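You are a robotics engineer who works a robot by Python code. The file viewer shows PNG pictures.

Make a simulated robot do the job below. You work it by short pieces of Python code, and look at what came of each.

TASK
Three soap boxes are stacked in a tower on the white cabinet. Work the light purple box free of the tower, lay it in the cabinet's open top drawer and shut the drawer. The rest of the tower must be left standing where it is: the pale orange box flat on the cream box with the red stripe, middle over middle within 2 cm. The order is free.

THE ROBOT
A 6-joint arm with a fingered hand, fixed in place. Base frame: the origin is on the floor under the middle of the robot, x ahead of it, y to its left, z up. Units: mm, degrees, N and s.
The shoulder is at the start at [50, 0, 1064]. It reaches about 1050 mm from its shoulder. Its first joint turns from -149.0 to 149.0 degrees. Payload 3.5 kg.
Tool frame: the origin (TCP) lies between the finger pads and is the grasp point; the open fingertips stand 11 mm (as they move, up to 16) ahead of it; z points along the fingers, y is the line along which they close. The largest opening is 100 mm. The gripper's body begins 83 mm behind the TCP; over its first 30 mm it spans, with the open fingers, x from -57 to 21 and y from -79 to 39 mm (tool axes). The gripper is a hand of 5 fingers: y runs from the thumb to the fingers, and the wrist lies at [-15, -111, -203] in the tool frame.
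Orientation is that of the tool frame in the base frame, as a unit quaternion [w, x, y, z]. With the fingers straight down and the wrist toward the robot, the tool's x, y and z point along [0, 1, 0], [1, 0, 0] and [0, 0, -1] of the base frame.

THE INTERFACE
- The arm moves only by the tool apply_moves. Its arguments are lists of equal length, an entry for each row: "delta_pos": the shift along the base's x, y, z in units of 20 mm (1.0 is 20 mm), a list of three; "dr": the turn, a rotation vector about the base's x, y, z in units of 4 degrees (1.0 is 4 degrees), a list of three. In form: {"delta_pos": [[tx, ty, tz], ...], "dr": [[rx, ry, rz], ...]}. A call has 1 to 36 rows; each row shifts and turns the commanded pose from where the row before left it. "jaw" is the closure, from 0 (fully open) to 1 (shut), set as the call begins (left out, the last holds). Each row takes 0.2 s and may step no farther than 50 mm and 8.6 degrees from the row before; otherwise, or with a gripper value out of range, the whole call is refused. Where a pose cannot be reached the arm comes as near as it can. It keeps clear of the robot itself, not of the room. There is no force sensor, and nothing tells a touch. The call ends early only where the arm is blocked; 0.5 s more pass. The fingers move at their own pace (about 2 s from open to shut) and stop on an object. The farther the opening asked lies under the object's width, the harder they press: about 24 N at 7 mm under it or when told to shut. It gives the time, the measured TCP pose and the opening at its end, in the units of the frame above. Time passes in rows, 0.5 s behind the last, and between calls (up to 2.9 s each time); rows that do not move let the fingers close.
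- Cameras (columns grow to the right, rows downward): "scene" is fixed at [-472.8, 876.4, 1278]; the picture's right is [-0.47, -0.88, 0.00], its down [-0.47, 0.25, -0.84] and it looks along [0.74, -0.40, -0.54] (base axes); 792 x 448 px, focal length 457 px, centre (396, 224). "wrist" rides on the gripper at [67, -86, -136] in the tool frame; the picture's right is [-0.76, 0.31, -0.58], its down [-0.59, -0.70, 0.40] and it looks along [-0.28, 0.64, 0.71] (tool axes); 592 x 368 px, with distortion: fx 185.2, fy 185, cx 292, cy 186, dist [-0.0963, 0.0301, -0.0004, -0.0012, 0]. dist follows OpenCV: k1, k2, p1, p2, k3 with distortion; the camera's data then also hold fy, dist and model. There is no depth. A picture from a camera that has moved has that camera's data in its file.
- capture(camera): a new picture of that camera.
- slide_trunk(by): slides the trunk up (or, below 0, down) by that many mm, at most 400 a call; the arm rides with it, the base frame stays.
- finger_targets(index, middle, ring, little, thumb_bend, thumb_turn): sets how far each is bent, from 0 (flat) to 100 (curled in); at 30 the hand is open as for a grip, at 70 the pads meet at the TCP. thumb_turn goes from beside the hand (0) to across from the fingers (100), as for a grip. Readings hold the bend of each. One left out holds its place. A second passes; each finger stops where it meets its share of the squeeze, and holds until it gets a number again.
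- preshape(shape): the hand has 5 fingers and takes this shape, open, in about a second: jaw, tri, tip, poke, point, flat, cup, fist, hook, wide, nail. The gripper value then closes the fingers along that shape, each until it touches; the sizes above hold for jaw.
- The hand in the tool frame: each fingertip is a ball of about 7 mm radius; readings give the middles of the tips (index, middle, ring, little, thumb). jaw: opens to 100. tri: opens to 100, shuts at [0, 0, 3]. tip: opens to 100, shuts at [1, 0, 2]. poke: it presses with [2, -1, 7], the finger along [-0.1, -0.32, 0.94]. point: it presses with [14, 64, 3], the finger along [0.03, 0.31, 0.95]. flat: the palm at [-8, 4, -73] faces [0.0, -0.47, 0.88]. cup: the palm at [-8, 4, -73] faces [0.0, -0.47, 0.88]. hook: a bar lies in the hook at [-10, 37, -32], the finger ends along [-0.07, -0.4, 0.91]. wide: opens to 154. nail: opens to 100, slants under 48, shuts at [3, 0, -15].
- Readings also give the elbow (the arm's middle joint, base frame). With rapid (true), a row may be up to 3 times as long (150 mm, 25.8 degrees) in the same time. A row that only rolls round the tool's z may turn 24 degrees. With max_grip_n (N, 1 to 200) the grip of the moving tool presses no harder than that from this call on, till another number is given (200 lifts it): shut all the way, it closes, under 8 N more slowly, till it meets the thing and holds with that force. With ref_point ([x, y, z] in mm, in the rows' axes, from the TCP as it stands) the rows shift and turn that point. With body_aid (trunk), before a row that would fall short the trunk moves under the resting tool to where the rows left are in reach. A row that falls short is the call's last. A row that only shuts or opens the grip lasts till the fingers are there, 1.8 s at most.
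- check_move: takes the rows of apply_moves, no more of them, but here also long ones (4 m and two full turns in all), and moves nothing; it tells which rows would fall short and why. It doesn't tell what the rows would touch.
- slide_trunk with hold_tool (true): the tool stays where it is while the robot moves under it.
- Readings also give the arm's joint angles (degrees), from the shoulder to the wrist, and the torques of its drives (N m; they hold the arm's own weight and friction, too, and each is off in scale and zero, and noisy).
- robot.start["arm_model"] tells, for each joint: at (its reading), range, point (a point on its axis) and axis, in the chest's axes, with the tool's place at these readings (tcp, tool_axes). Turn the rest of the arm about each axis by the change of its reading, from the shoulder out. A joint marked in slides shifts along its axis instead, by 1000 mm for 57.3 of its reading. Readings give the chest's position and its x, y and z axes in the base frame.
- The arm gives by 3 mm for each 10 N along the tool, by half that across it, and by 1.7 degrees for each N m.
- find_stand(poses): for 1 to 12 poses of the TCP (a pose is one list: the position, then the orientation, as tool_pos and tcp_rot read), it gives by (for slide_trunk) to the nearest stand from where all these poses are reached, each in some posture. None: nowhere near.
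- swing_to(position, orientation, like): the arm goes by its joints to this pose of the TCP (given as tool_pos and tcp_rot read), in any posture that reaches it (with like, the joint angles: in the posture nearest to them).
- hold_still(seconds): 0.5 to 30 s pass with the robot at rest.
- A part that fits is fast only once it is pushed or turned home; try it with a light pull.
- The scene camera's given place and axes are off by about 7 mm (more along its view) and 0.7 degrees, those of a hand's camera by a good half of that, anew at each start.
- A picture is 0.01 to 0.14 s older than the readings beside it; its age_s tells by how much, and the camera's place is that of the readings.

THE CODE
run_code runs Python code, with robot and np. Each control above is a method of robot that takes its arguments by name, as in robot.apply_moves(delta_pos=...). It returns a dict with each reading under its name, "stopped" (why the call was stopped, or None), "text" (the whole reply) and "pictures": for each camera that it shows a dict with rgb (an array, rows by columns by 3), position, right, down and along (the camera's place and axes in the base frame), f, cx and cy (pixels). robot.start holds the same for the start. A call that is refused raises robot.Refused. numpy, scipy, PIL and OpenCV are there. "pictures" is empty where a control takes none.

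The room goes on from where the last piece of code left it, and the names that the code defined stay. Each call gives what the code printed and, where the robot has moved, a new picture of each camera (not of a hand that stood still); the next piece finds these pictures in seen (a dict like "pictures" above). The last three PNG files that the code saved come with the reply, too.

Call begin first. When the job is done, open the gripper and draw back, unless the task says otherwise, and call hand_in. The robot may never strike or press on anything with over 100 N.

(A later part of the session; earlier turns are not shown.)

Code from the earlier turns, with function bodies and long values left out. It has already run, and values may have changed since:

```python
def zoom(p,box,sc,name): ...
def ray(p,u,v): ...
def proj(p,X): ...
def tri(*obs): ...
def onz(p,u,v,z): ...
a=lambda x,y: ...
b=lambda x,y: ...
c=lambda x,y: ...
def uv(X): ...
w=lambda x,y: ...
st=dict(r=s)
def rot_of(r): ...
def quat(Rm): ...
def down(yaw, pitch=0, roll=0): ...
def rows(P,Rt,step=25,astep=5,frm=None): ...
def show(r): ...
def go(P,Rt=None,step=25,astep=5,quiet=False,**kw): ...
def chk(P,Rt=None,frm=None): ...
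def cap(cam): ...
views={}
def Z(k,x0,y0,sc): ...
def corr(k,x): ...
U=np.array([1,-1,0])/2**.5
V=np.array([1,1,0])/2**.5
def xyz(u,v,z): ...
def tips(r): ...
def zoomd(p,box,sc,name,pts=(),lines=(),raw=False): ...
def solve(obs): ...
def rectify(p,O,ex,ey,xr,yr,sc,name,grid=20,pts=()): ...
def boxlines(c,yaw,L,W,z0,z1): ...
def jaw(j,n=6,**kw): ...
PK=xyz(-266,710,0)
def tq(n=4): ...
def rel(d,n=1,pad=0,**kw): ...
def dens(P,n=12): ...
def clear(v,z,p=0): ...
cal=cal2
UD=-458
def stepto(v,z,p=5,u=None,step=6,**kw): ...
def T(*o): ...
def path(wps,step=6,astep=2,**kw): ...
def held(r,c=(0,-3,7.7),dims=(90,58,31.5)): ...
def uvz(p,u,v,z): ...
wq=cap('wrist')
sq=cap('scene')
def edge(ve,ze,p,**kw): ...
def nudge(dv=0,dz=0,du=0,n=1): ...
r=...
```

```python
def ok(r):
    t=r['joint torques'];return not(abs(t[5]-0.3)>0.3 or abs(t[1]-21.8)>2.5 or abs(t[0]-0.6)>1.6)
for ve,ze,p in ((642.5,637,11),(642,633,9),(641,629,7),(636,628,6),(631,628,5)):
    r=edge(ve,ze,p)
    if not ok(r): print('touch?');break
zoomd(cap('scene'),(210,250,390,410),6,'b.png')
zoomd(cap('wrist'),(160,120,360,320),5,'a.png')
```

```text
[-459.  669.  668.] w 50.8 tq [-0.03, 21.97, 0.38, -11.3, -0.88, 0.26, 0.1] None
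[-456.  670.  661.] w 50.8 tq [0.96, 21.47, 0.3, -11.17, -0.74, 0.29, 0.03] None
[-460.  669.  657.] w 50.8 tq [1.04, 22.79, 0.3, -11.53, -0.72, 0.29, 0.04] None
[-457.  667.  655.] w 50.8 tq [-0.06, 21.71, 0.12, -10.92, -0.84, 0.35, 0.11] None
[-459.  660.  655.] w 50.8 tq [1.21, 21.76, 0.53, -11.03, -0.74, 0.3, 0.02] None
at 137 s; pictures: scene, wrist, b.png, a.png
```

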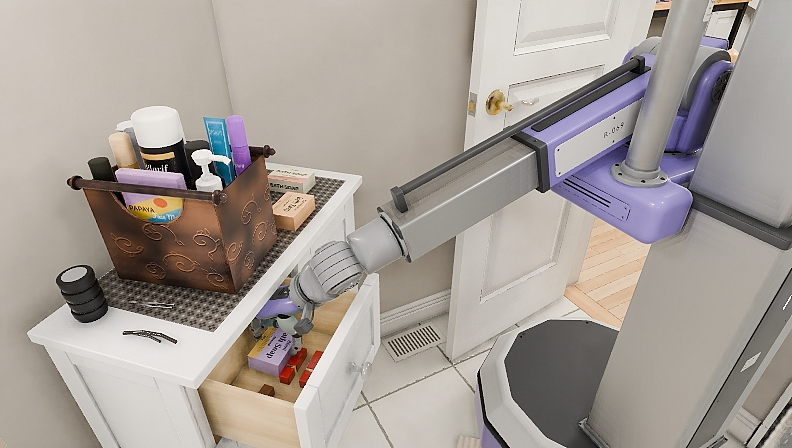

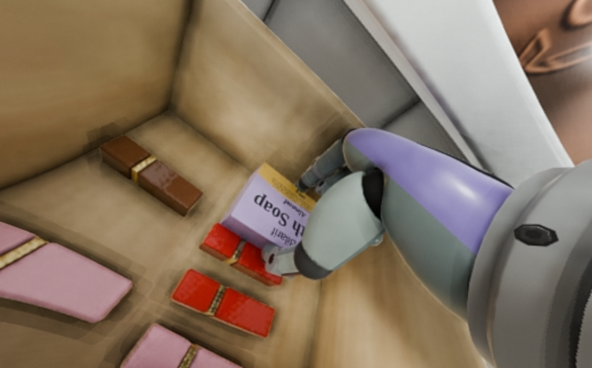

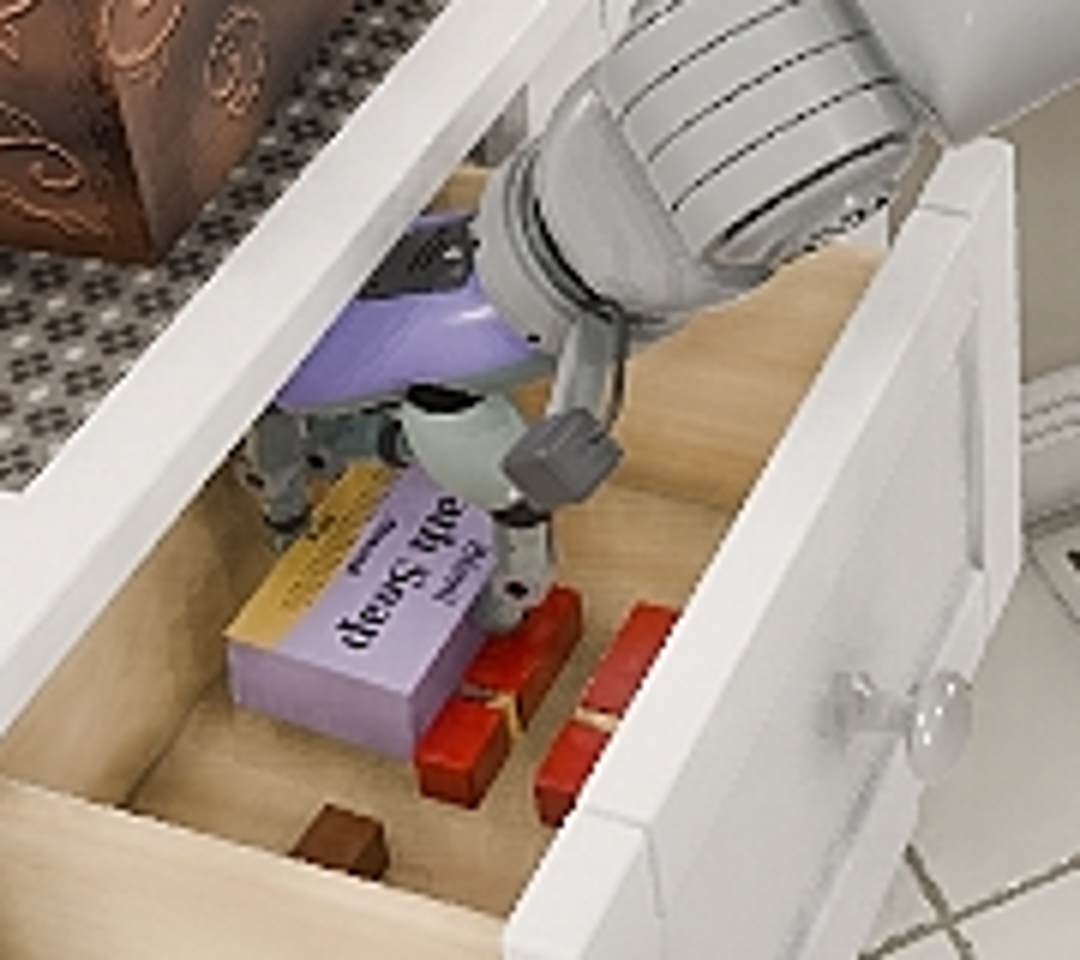

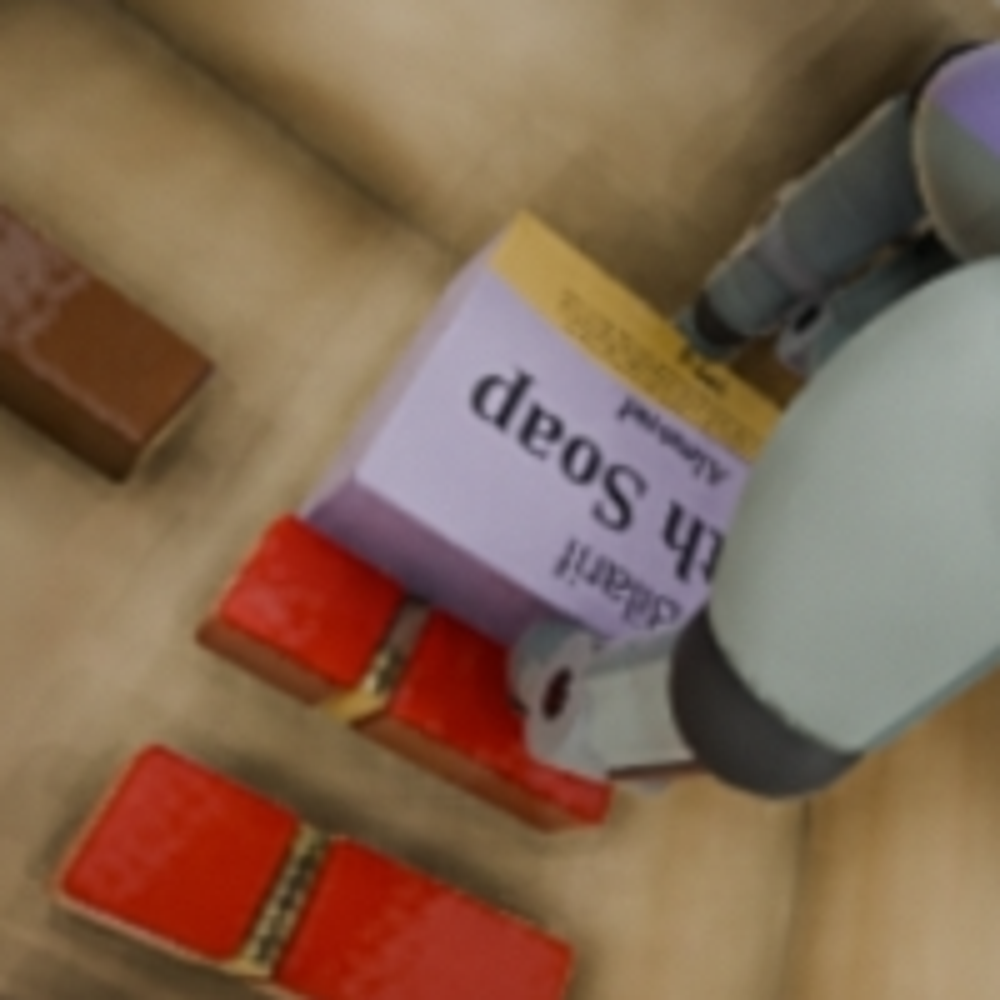

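```python
r=nudge(-9,0,n=4)
r=edge(630,627.5,4)
r=edge(637,627.5,2)
for i in range(7):
    r=nudge(0,-2)
    t=r['joint torques']
    if t[5]<0.05 or t[1]<19.7: print('touch');break
zoomd(cap('scene'),(210,250,390,410),6,'b.png')
zoomd(cap('wrist'),(160,120,360,320),5,'a.png')
```

```text
[-457.9  651.7  655.2] 50.8 [-0.01, 21.35, 0.51, -10.4, -0.83, 0.23, 0.12] None
[-458.  661.  652.] w 50.8 tq [0.46, 21.66, 0.34, -10.63, -0.79, 0.35, 0.12] None
[-458.  668.  654.] w 50.8 tq [0.69, 22.77, 0.37, -10.9, -0.63, 0.26, 0.06] None
[-457.2  665.5  651. ] 50.8 [0.36, 22.12, 0.23, -10.22, -0.73, 0.38, 0.15] None
[-459.1  668.1  650.5] 50.8 [0.81, 22.05, 0.32, -10.61, -0.65, 0.39, 0.04] None
[-458.   667.6  646.8] 50.8 [0.4, 22.08, 0.61, -10.49, -0.72, 0.39, 0.12] None
[-458.8  667.2  645.7] 50.8 [0.93, 22.02, 0.47, -11.01, -0.72, 0.42, 0.11] None
[-458.1  667.2  644.3] 50.8 [0.32, 21.89, 0.54, -10.98, -0.53, 0.29, -0.01] None
[-458.6  667.2  643.5] 50.8 [0.74, 19.89, 0.24, -10.5, -0.41, 0.1, -0.03] None
[-458.6  666.2  642.3] 50.8 [0.25, 17.39, 0.38, -7.5, -0.09, 0.07, -0.07] None
touch
at 144 s; pictures: scene, wrist, b.png, a.png
```

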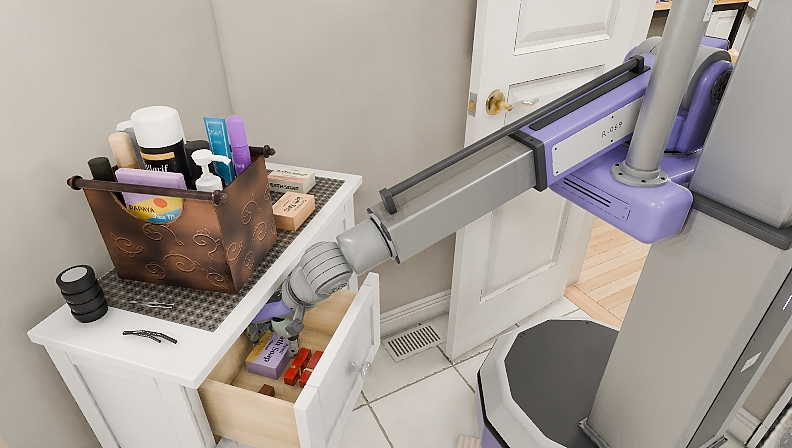

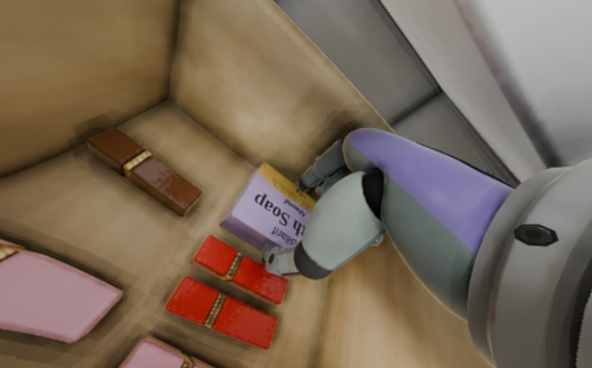

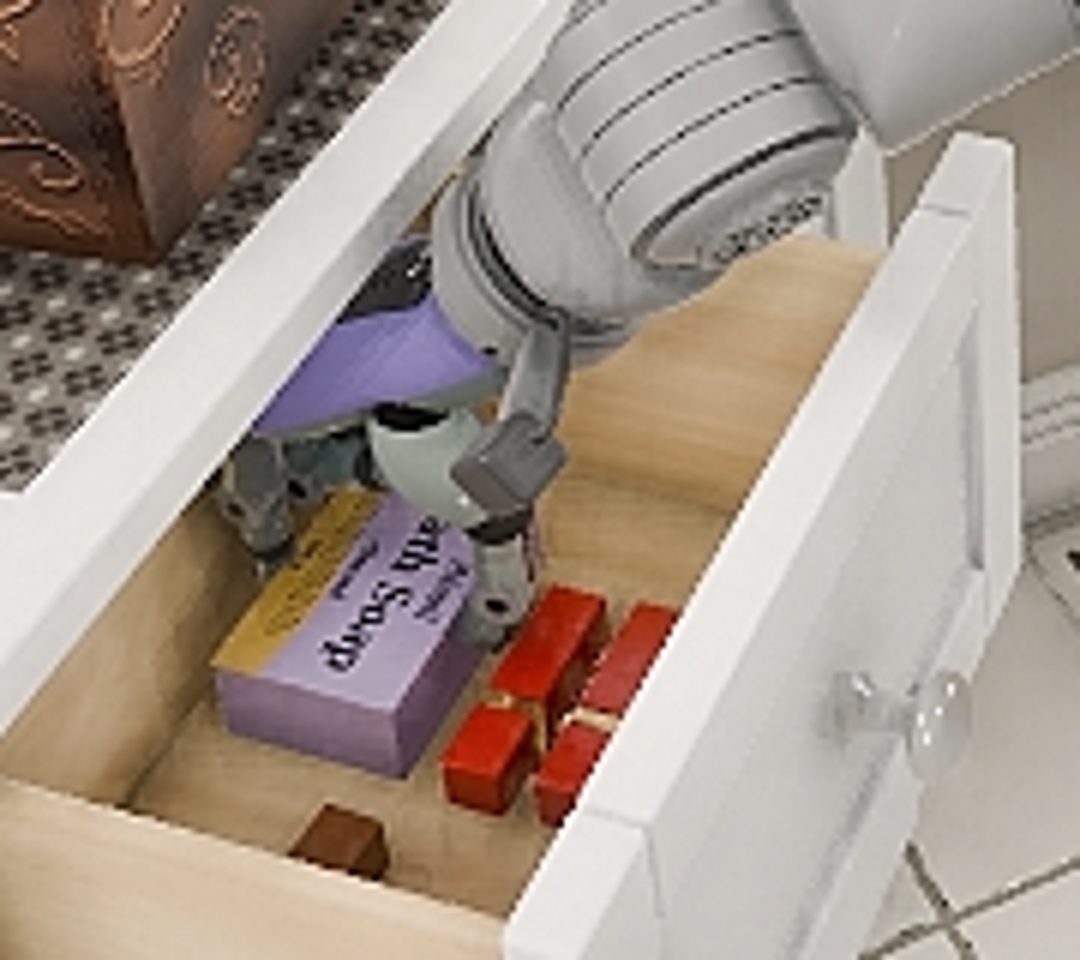

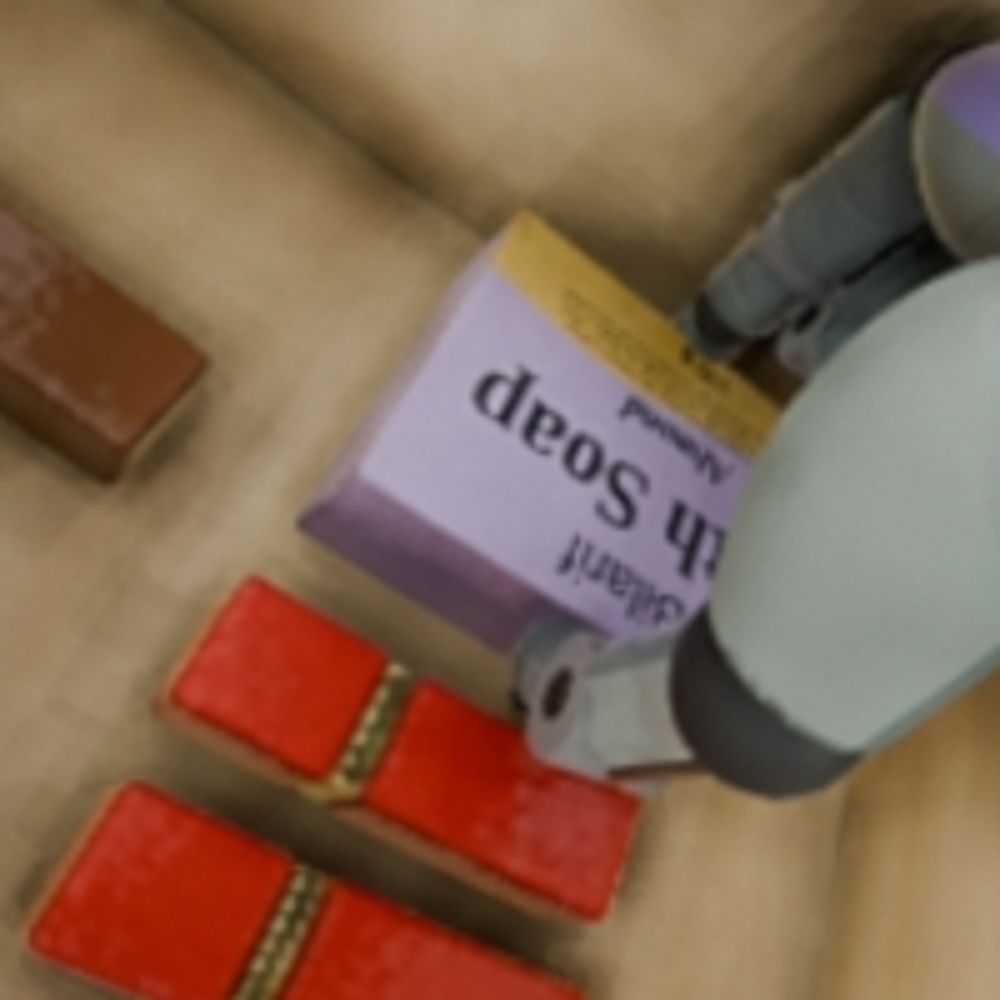

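```python
r=nudge(0,1.5)
r=robot.apply_moves(delta_pos=[[0,0,0],(-V*2/20).tolist()]+[[0,0,0]]*4,dr=[[0,0,0]]*6,jaw=0.36);st['r']=r;show(r);print(uv(r['tool_pos']),r['fingertips'])
zoomd(cap('wrist'),(160,120,360,320),5,'a.png')
for v,z,p in ((664,650,4),(663,657,6),(661,663,7)):
    r=stepto(v,z,p,step=3)
    if not ok(r): print('touch?');break
zoomd(cap('scene'),(210,250,390,410),6,'b.png')
zoomd(cap('wrist'),(160,120,360,320),5,'c.png')
```

```text
[-458.3  666.1  642.6] 50.8 [0.22, 17.89, 0.58, -10.0, -0.48, 0.09, 0.02] None
t 146.3 pos [145.5, 794.3, 640.5] rot [0.005, 0.382, 0.924, 0.015] w 60.2 J [-88.0, 72.4, 0.0, 14.5, -35.0, -47.6, 61.3] tq [0.32, 21.26, 0.13, -10.61, -0.61, 0.27, 0.03] chest 1062.6 stopped None
[-459.  665.  640.] [[-0.2, 38.4, 2.7], [-8.8, -12.3, -31.5], [-24.3, -17.5, -41.4], [-34.0, -15.7, -50.0], [0.3, -40.4, 2.8]]
[-458.  665.  652.] w 59.9 tq [0.62, 21.61, 0.41, -10.81, -0.67, 0.31, 0.0] None
[-458.  663.  655.] w 59.9 tq [0.19, 21.66, 0.2, -11.06, -0.74, 0.16, 0.09] None
[-457.  661.  663.] w 59.9 tq [0.47, 21.38, 0.46, -10.26, -0.77, 0.26, 0.08] None
at 149 s; pictures: scene, wrist, a.png, b.png, c.png
```

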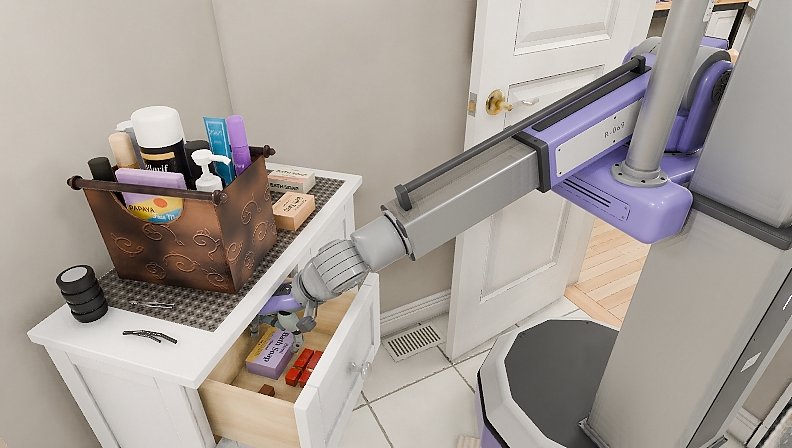

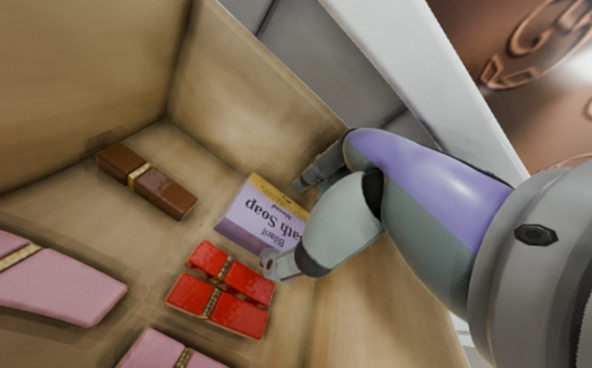

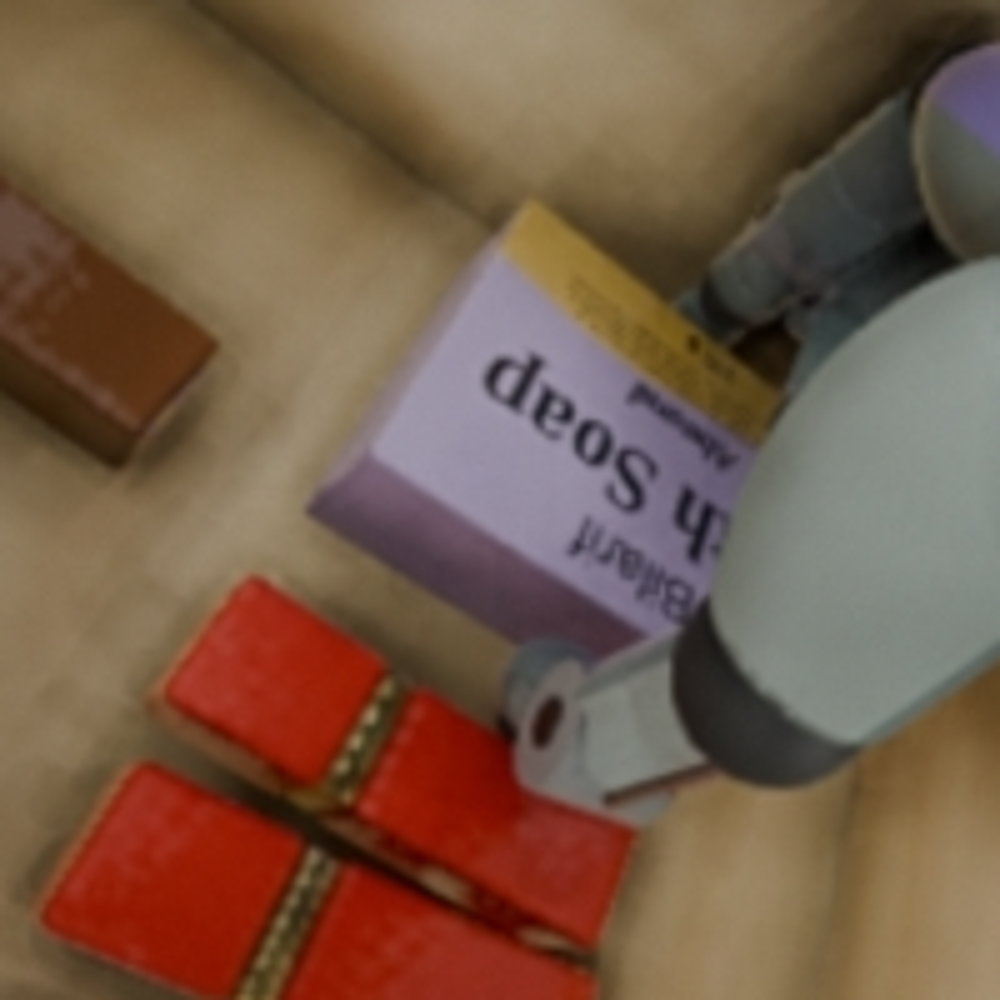

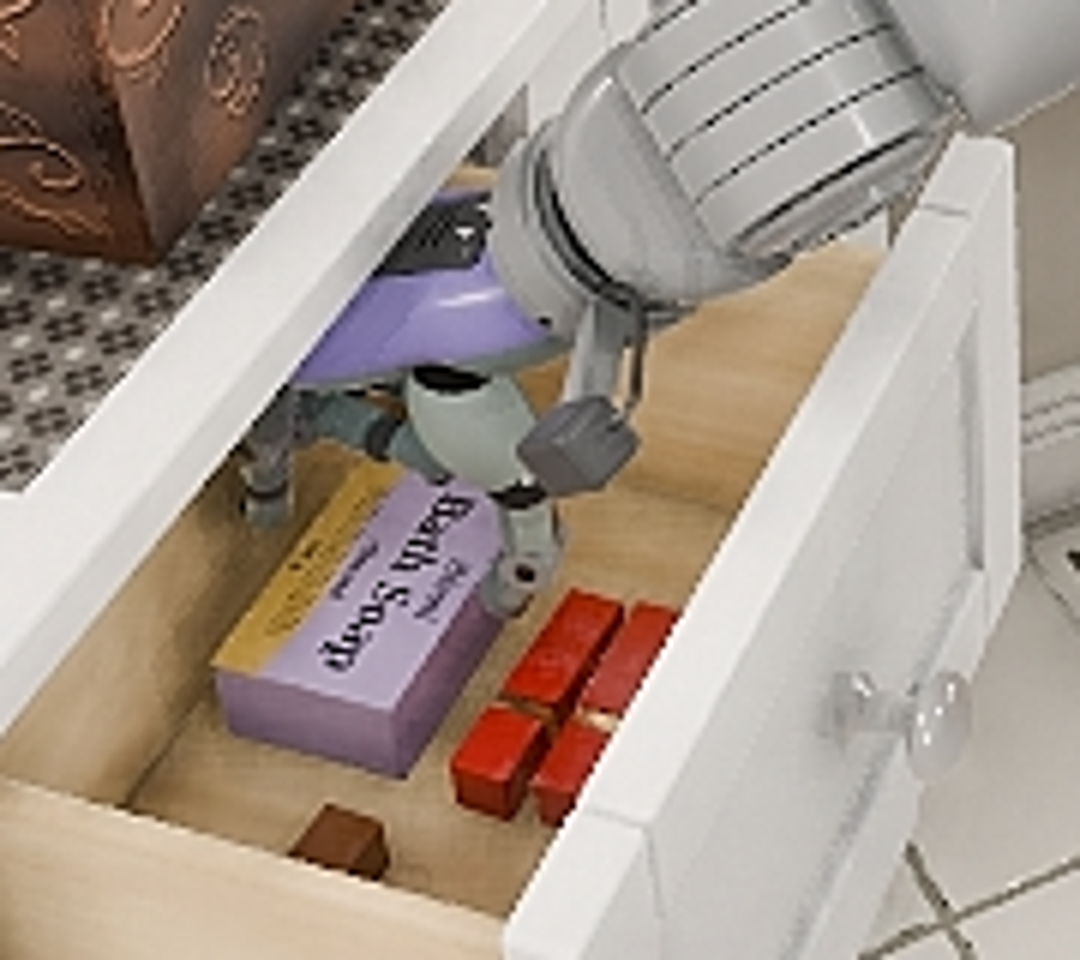

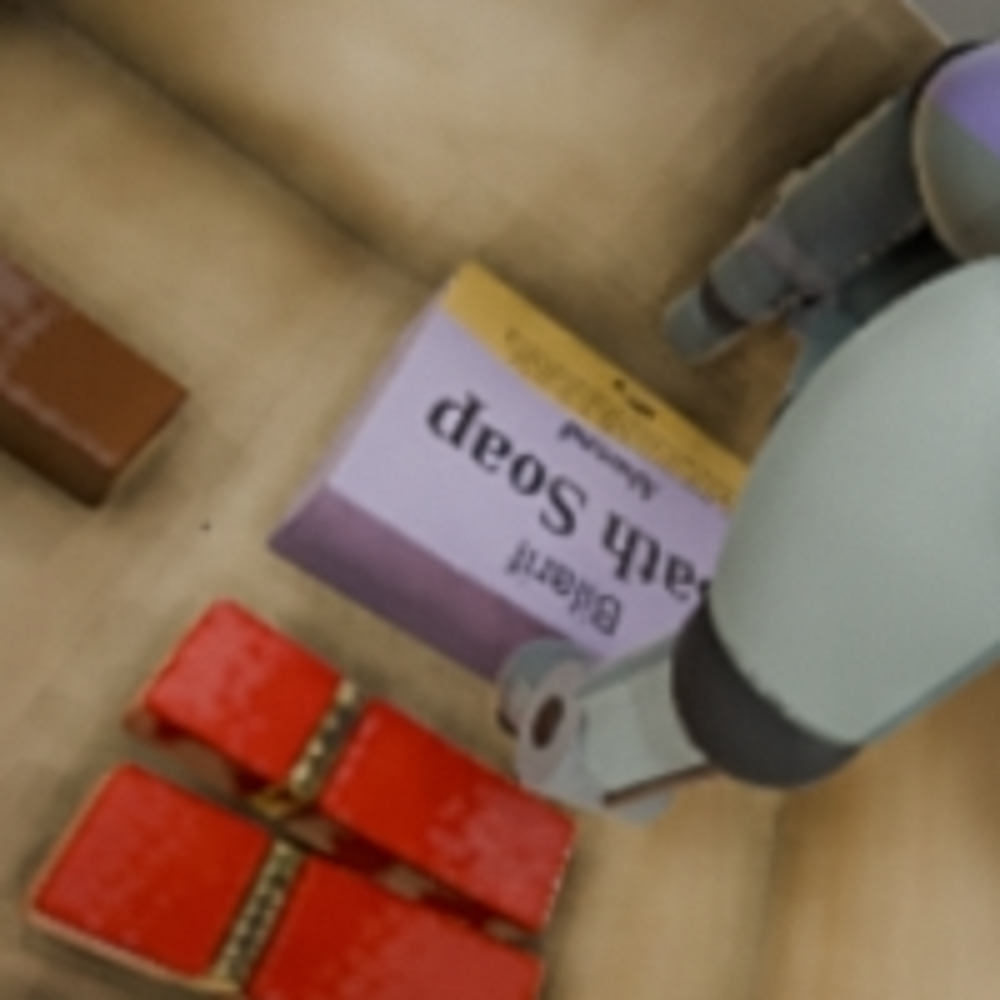

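```python
r=stepto(655,666,7,step=3)
r=stepto(645,669,6,step=4,jaw=0.45)
r=path([(xyz(UD,v,z),down(45,5)) for v,z in [(624,674),(610,682),(601,692),(598,705),(596,720),(594,735),(591,750),(587,770),(581,795),(575,840)]],step=6)
zoomd(cap('wrist'),(80,100,340,320),4.5,'a.png')
r=go(xyz(-400,565,900),down(45),step=15)
r=robot.preshape(shape='tri');st['r']=r
r=go(xyz(-280,610,905),down(45),step=15,jaw=0.22)
r=go([PK[0],PK[1],880],down(45),step=12)
KL=boxlines(PK,-45,90,58.5,805,836.5)
zoomd(cap('wrist'),(170,120,370,320),5,'b.png',tips(r),KL)
```

```text
[-459.  654.  667.] w 59.9 tq [0.23, 21.24, 0.37, -9.87, -0.65, 0.19, 0.03] None
[-457.  647.  670.] w 56.5 tq [0.42, 20.94, 0.36, -9.93, -0.65, 0.24, -0.02] None
t 159.9 pos [82.4, 730.5, 839.0] rot [0.019, 0.383, 0.923, 0.041] w 58.3 J [-94.4, 87.1, 0.0, 8.6, -35.5, -61.8, 59.5] tq [0.52, 19.46, 0.39, -1.23, -0.78, 0.29, 0.02] chest 1062.6 stopped None
t 161.4 pos [117.0, 682.0, 901.6] rot [-0.001, 0.382, 0.924, 0.001] w 58.3 J [-90.0, 94.0, 0.0, 6.4, -27.1, -68.1, 49.6] tq [0.38, 18.45, 0.47, 2.97, -0.61, 0.3, -0.04] chest 1062.6 stopped None
t 164.6 pos [235.2, 629.4, 903.4] rot [0.002, 0.386, 0.922, 0.0] w 79.0 J [-77.9, 94.6, 0.0, 4.2, -21.6, -64.0, 37.5] tq [0.25, 17.7, 0.64, 3.34, -0.6, 0.38, 0.07] chest 1062.6 stopped None
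t 166.8 pos [312.8, 688.4, 878.9] rot [-0.003, 0.382, 0.924, -0.002] w 79.0 J [-71.7, 91.9, 0.0, 8.6, -17.8, -59.5, 31.4] tq [0.33, 19.12, 0.49, 1.03, -0.41, 0.54, 0.06] chest 1064.5 stopped None
at 167 s; pictures: scene, wrist, a.png, b.png
```

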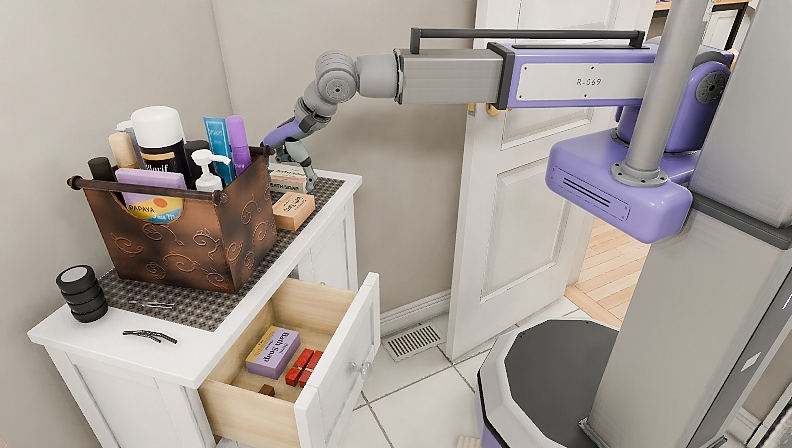

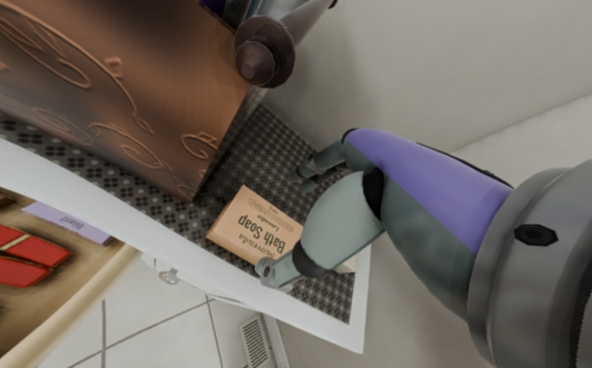

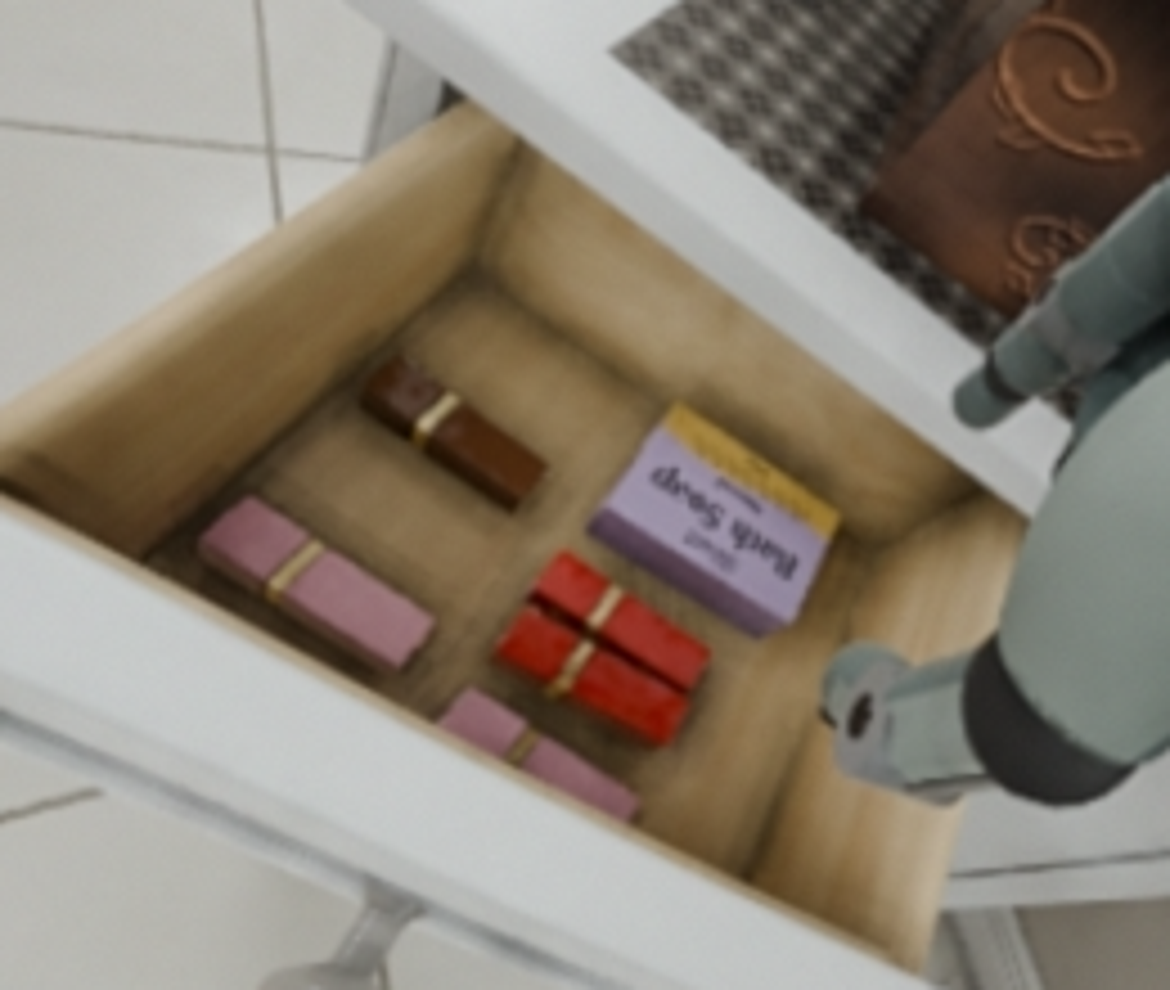

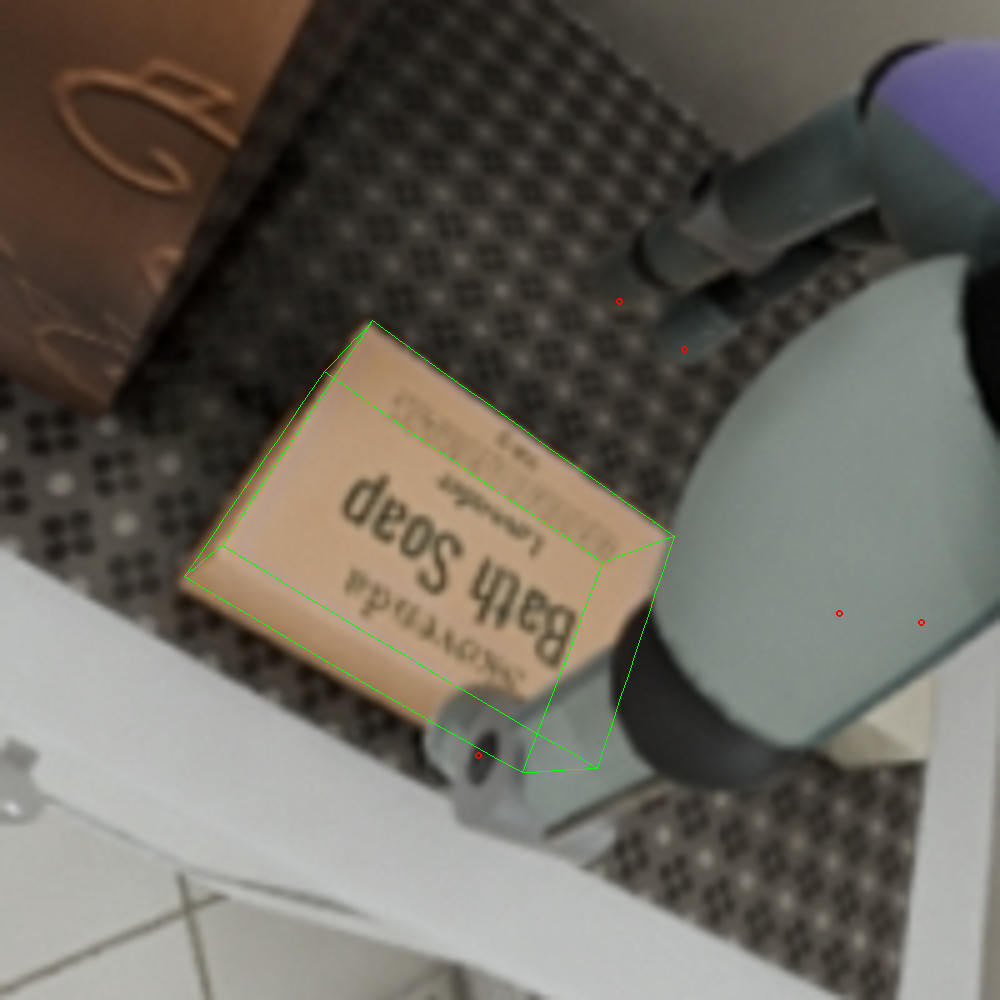

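```python
r=go([PK[0],PK[1],824.5],down(45),step=6)
r=jaw(0.35,3,max_grip_n=10)
r=jaw(0.6,6);g2=dict(r)
r=rel([0,0,20],5)
r=go([PK[0],PK[1],885],down(45),step=8)
r=go([439,651,885],down(90),step=10,astep=3)
CL=boxlines((439,651),45,90,59,805,837)
zoomd(cap('wrist'),(170,120,350,300),5,'a.png',tips(r),CL+held(r,(0,0,3.5)))
zoomd(cap('scene'),(240,100,360,220),8,'b.png',tips(r),CL+held(r,(0,0,3.5)))
```

```text
t 169.2 pos [314.0, 691.9, 826.5] rot [0.002, 0.382, 0.924, 0.0] w 79.0 J [-72.0, 87.0, 0.0, 8.7, -19.7, -54.5, 33.7] tq [0.25, 19.92, 0.53, -2.19, -0.43, 0.48, 0.04] chest 1064.5 stopped None
t 170.5 pos [313.9, 692.0, 826.8] rot [0.002, 0.382, 0.924, 0.0] w 66.9 J [-72.0, 87.0, 0.0, 8.7, -19.7, -54.5, 33.7] tq [0.32, 19.64, 0.44, -1.49, -0.38, 0.49, 0.05] chest 1064.5 stopped None
[[9.1, 38.5, 3.8], [-8.7, 40.3, 4.0], [-23.9, -17.0, -39.3], [-34.1, -16.1, -47.7], [-0.4, -41.4, 3.2]] [44.0, 44.0, 93.0, 96.0, 44.0, 99.0]
t 172.7 pos [313.9, 691.9, 826.9] rot [0.002, 0.382, 0.924, 0.0] w 56.5 J [-72.0, 87.0, 0.0, 8.7, -19.6, -54.6, 33.7] tq [0.42, 19.67, 0.34, -1.94, -0.47, 0.47, -0.02] chest 1064.5 stopped None
[[10.1, 35.0, 3.5], [-8.9, 34.5, 4.5], [-23.0, -19.4, -52.7], [-31.8, -16.8, -61.6], [0.6, -35.1, 3.4]] [47.0, 48.0, 100.0, 100.0, 48.0, 100.0]
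t 174.1 pos [314.5, 691.2, 845.1] rot [0.001, 0.382, 0.924, 0.0] w 56.5 J [-71.9, 88.8, 0.0, 8.7, -19.2, -56.2, 32.9] tq [0.78, 20.27, 0.57, 0.03, -0.43, 0.6, 0.01] chest 1064.5 stopped None
t 175.4 pos [313.0, 690.7, 885.9] rot [0.002, 0.382, 0.924, 0.0] w 56.5 J [-72.0, 92.4, 0.0, 8.6, -18.5, -59.6, 31.6] tq [0.52, 20.43, 0.31, 1.54, -0.47, 0.62, 0.06] chest 1064.5 stopped None
t 178.9 pos [439.8, 652.2, 884.4] rot [-0.003, 0.001, 1.0, -0.002] w 54.9 J [-53.1, 92.1, 0.0, 11.2, 24.0, -63.3, -42.1] tq [1.36, 21.08, 0.32, 1.7, 0.72, 0.37, 0.06] chest 1064.5 stopped None
at 179 s; pictures: scene, wrist, a.png, b.png
```

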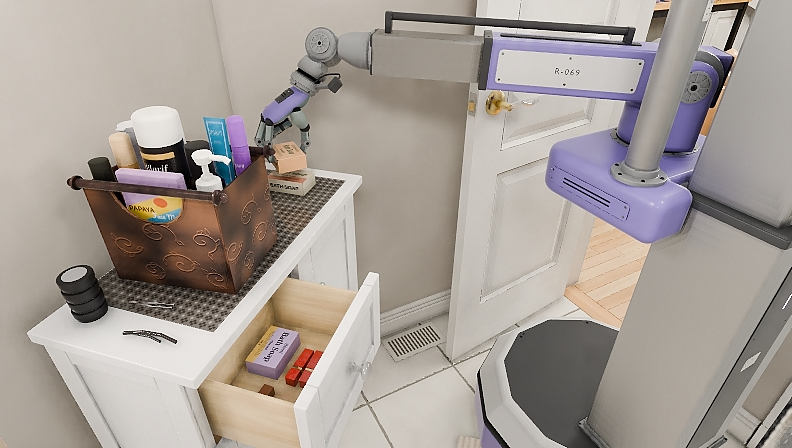

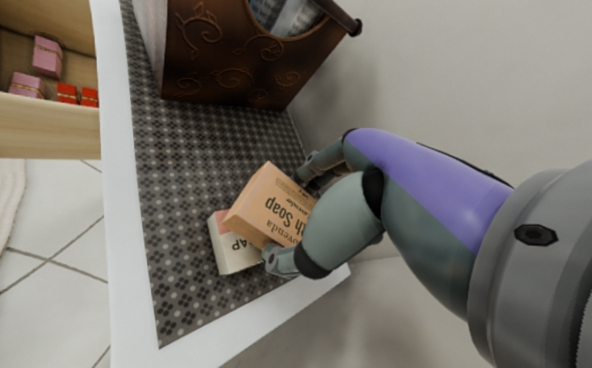

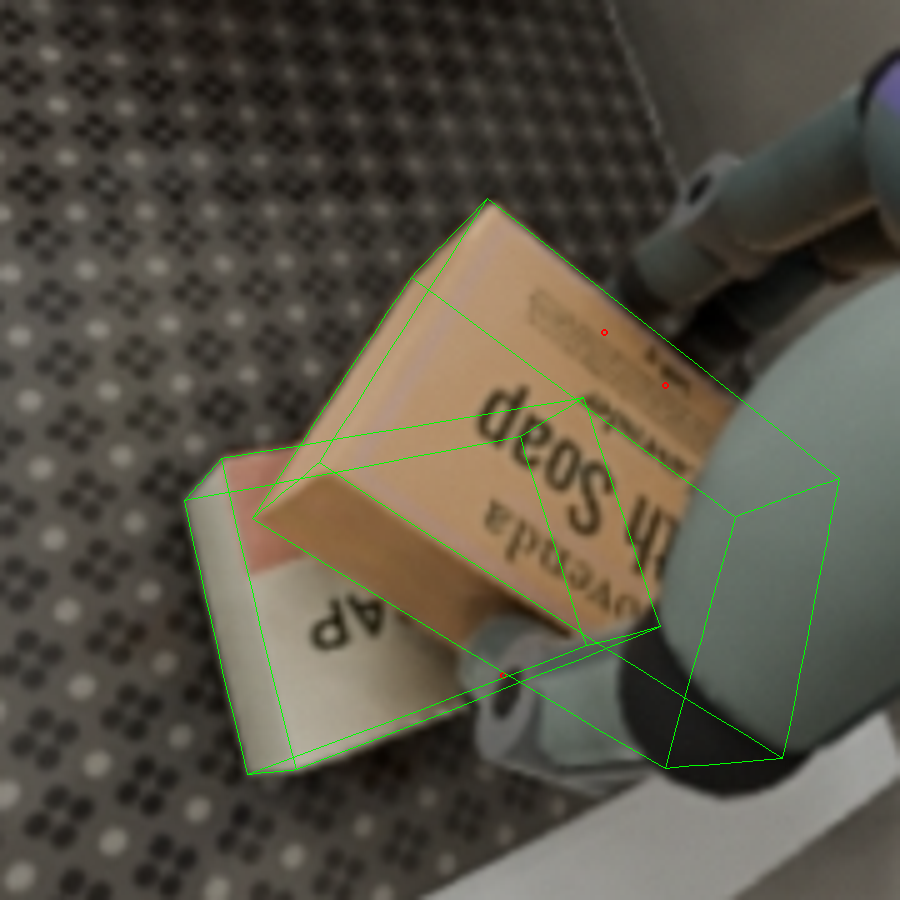

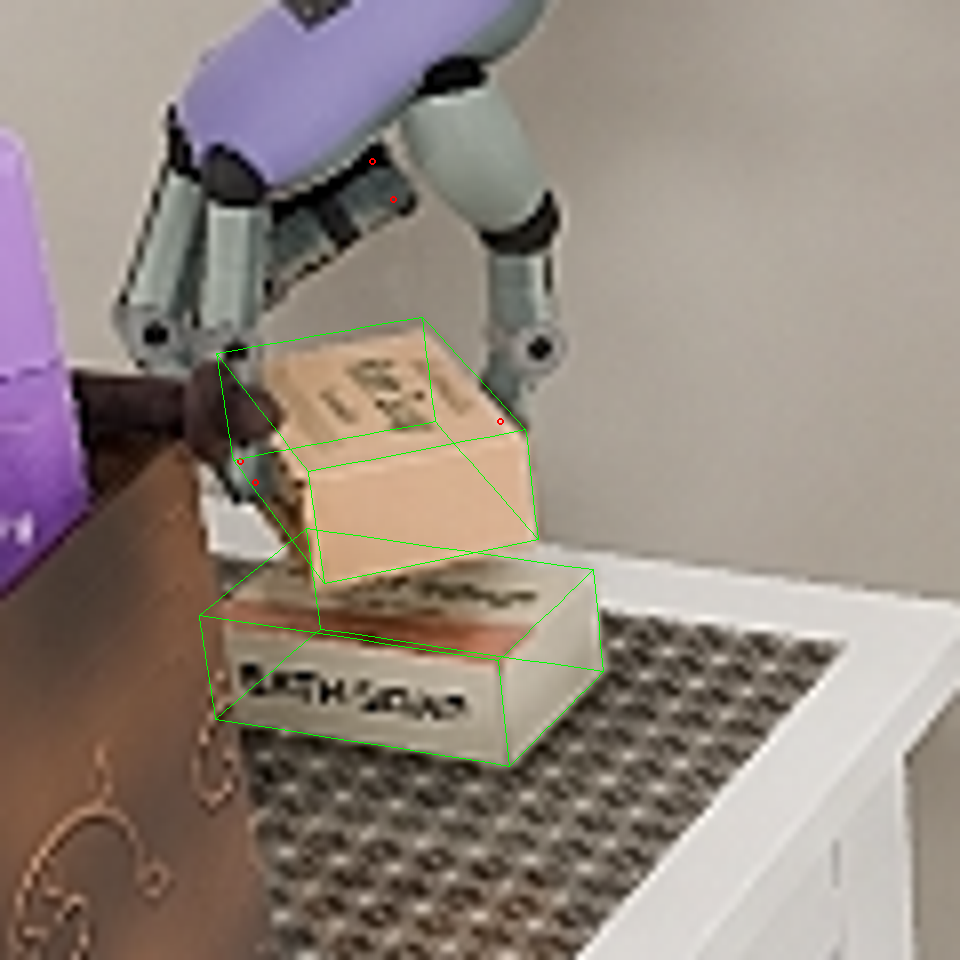

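```python
r=go([438.5,651.3,864],down(90),step=5)
b5=r['joint torques'][5];b1=r['joint torques'][1]
for i in range(7):
    r=nudge(0,-1.5)
    t=r['joint torques']
    if t[5]<0.15 or t[1]<19: print('touch');break
zoomd(cap('scene'),(240,110,360,230),8,'a.png')
r=jaw(0.22,5)
r=rel([0,0,50],8)
r=go([440,630,950],down(80),step=12)
FL=boxlines((439.3,651.2),0,90,58.5,837,868.5)
views['f1']=cap('wrist')
zoomd(views['f1'],(160,140,340,320),5,'b.png',(),CL+FL)
zoomd(cap('scene'),(240,110,360,230),8,'c.png',(),CL+FL)
```

```text
t 180.3 pos [439.5, 650.4, 864.4] rot [0.0, 0.001, 1.0, 0.002] w 54.9 J [-53.1, 90.3, 0.0, 10.9, 24.5, -61.3, -43.0] tq [0.54, 21.01, 0.54, 0.36, 0.63, 0.49, 0.04] chest 1064.5 stopped None
[-150.3  770.3  862.6] 54.9 [0.6, 21.23, 0.53, 0.55, 0.65, 0.52, 0.0] None
[-152.   769.5  861.8] 54.9 [0.47, 21.32, 0.48, 0.02, 0.64, 0.51, 0.05] None
[-150.6  771.   859.8] 54.9 [0.27, 20.73, 0.38, -0.03, 0.65, 0.52, 0.03] None
[-152.   769.4  859. ] 54.9 [0.48, 20.64, 0.44, 0.27, 0.43, 0.4, 0.1] None
[-152.   769.2  858.8] 55.1 [0.41, 19.21, 0.43, 0.11, 0.38, 0.2, 0.07] None
[-150.   770.3  857.3] 55.1 [-0.48, 14.99, 0.22, 0.35, -0.03, -0.01, 0.06] None
touch
t 185.6 pos [436.2, 652.1, 854.6] rot [0.0, 0.001, 1.0, 0.002] w 74.9 J [-53.2, 89.6, 0.0, 10.9, 24.7, -60.5, -43.3] tq [0.28, 20.61, 0.46, -0.51, 0.59, 0.39, 0.05] chest 1064.0 stopped None
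[[8.6, 45.5, 2.8], [-9.5, 45.5, 3.1], [-24.4, -15.7, -41.0], [-33.0, -14.3, -49.0], [-0.7, -47.1, 3.2]] [40.0, 39.0, 94.0, 96.0, 39.0, 99.0]
t 187.6 pos [437.8, 650.7, 906.2] rot [0.0, 0.001, 1.0, 0.002] w 74.9 J [-53.1, 93.8, 0.0, 11.0, 23.8, -64.4, -41.4] tq [0.17, 20.26, 0.29, 3.08, 0.53, 0.39, 0.05] chest 1064.0 stopped None
t 188.9 pos [440.5, 630.9, 947.5] rot [0.0, 0.087, 0.996, 0.001] w 74.9 J [-53.3, 97.8, 0.0, 9.7, 17.3, -64.8, -29.4] tq [-0.12, 19.6, 0.36, 5.56, 0.33, 0.54, 0.07] chest 1064.0 stopped None
at 189 s; pictures: scene, wrist, a.png, b.png, c.png
```

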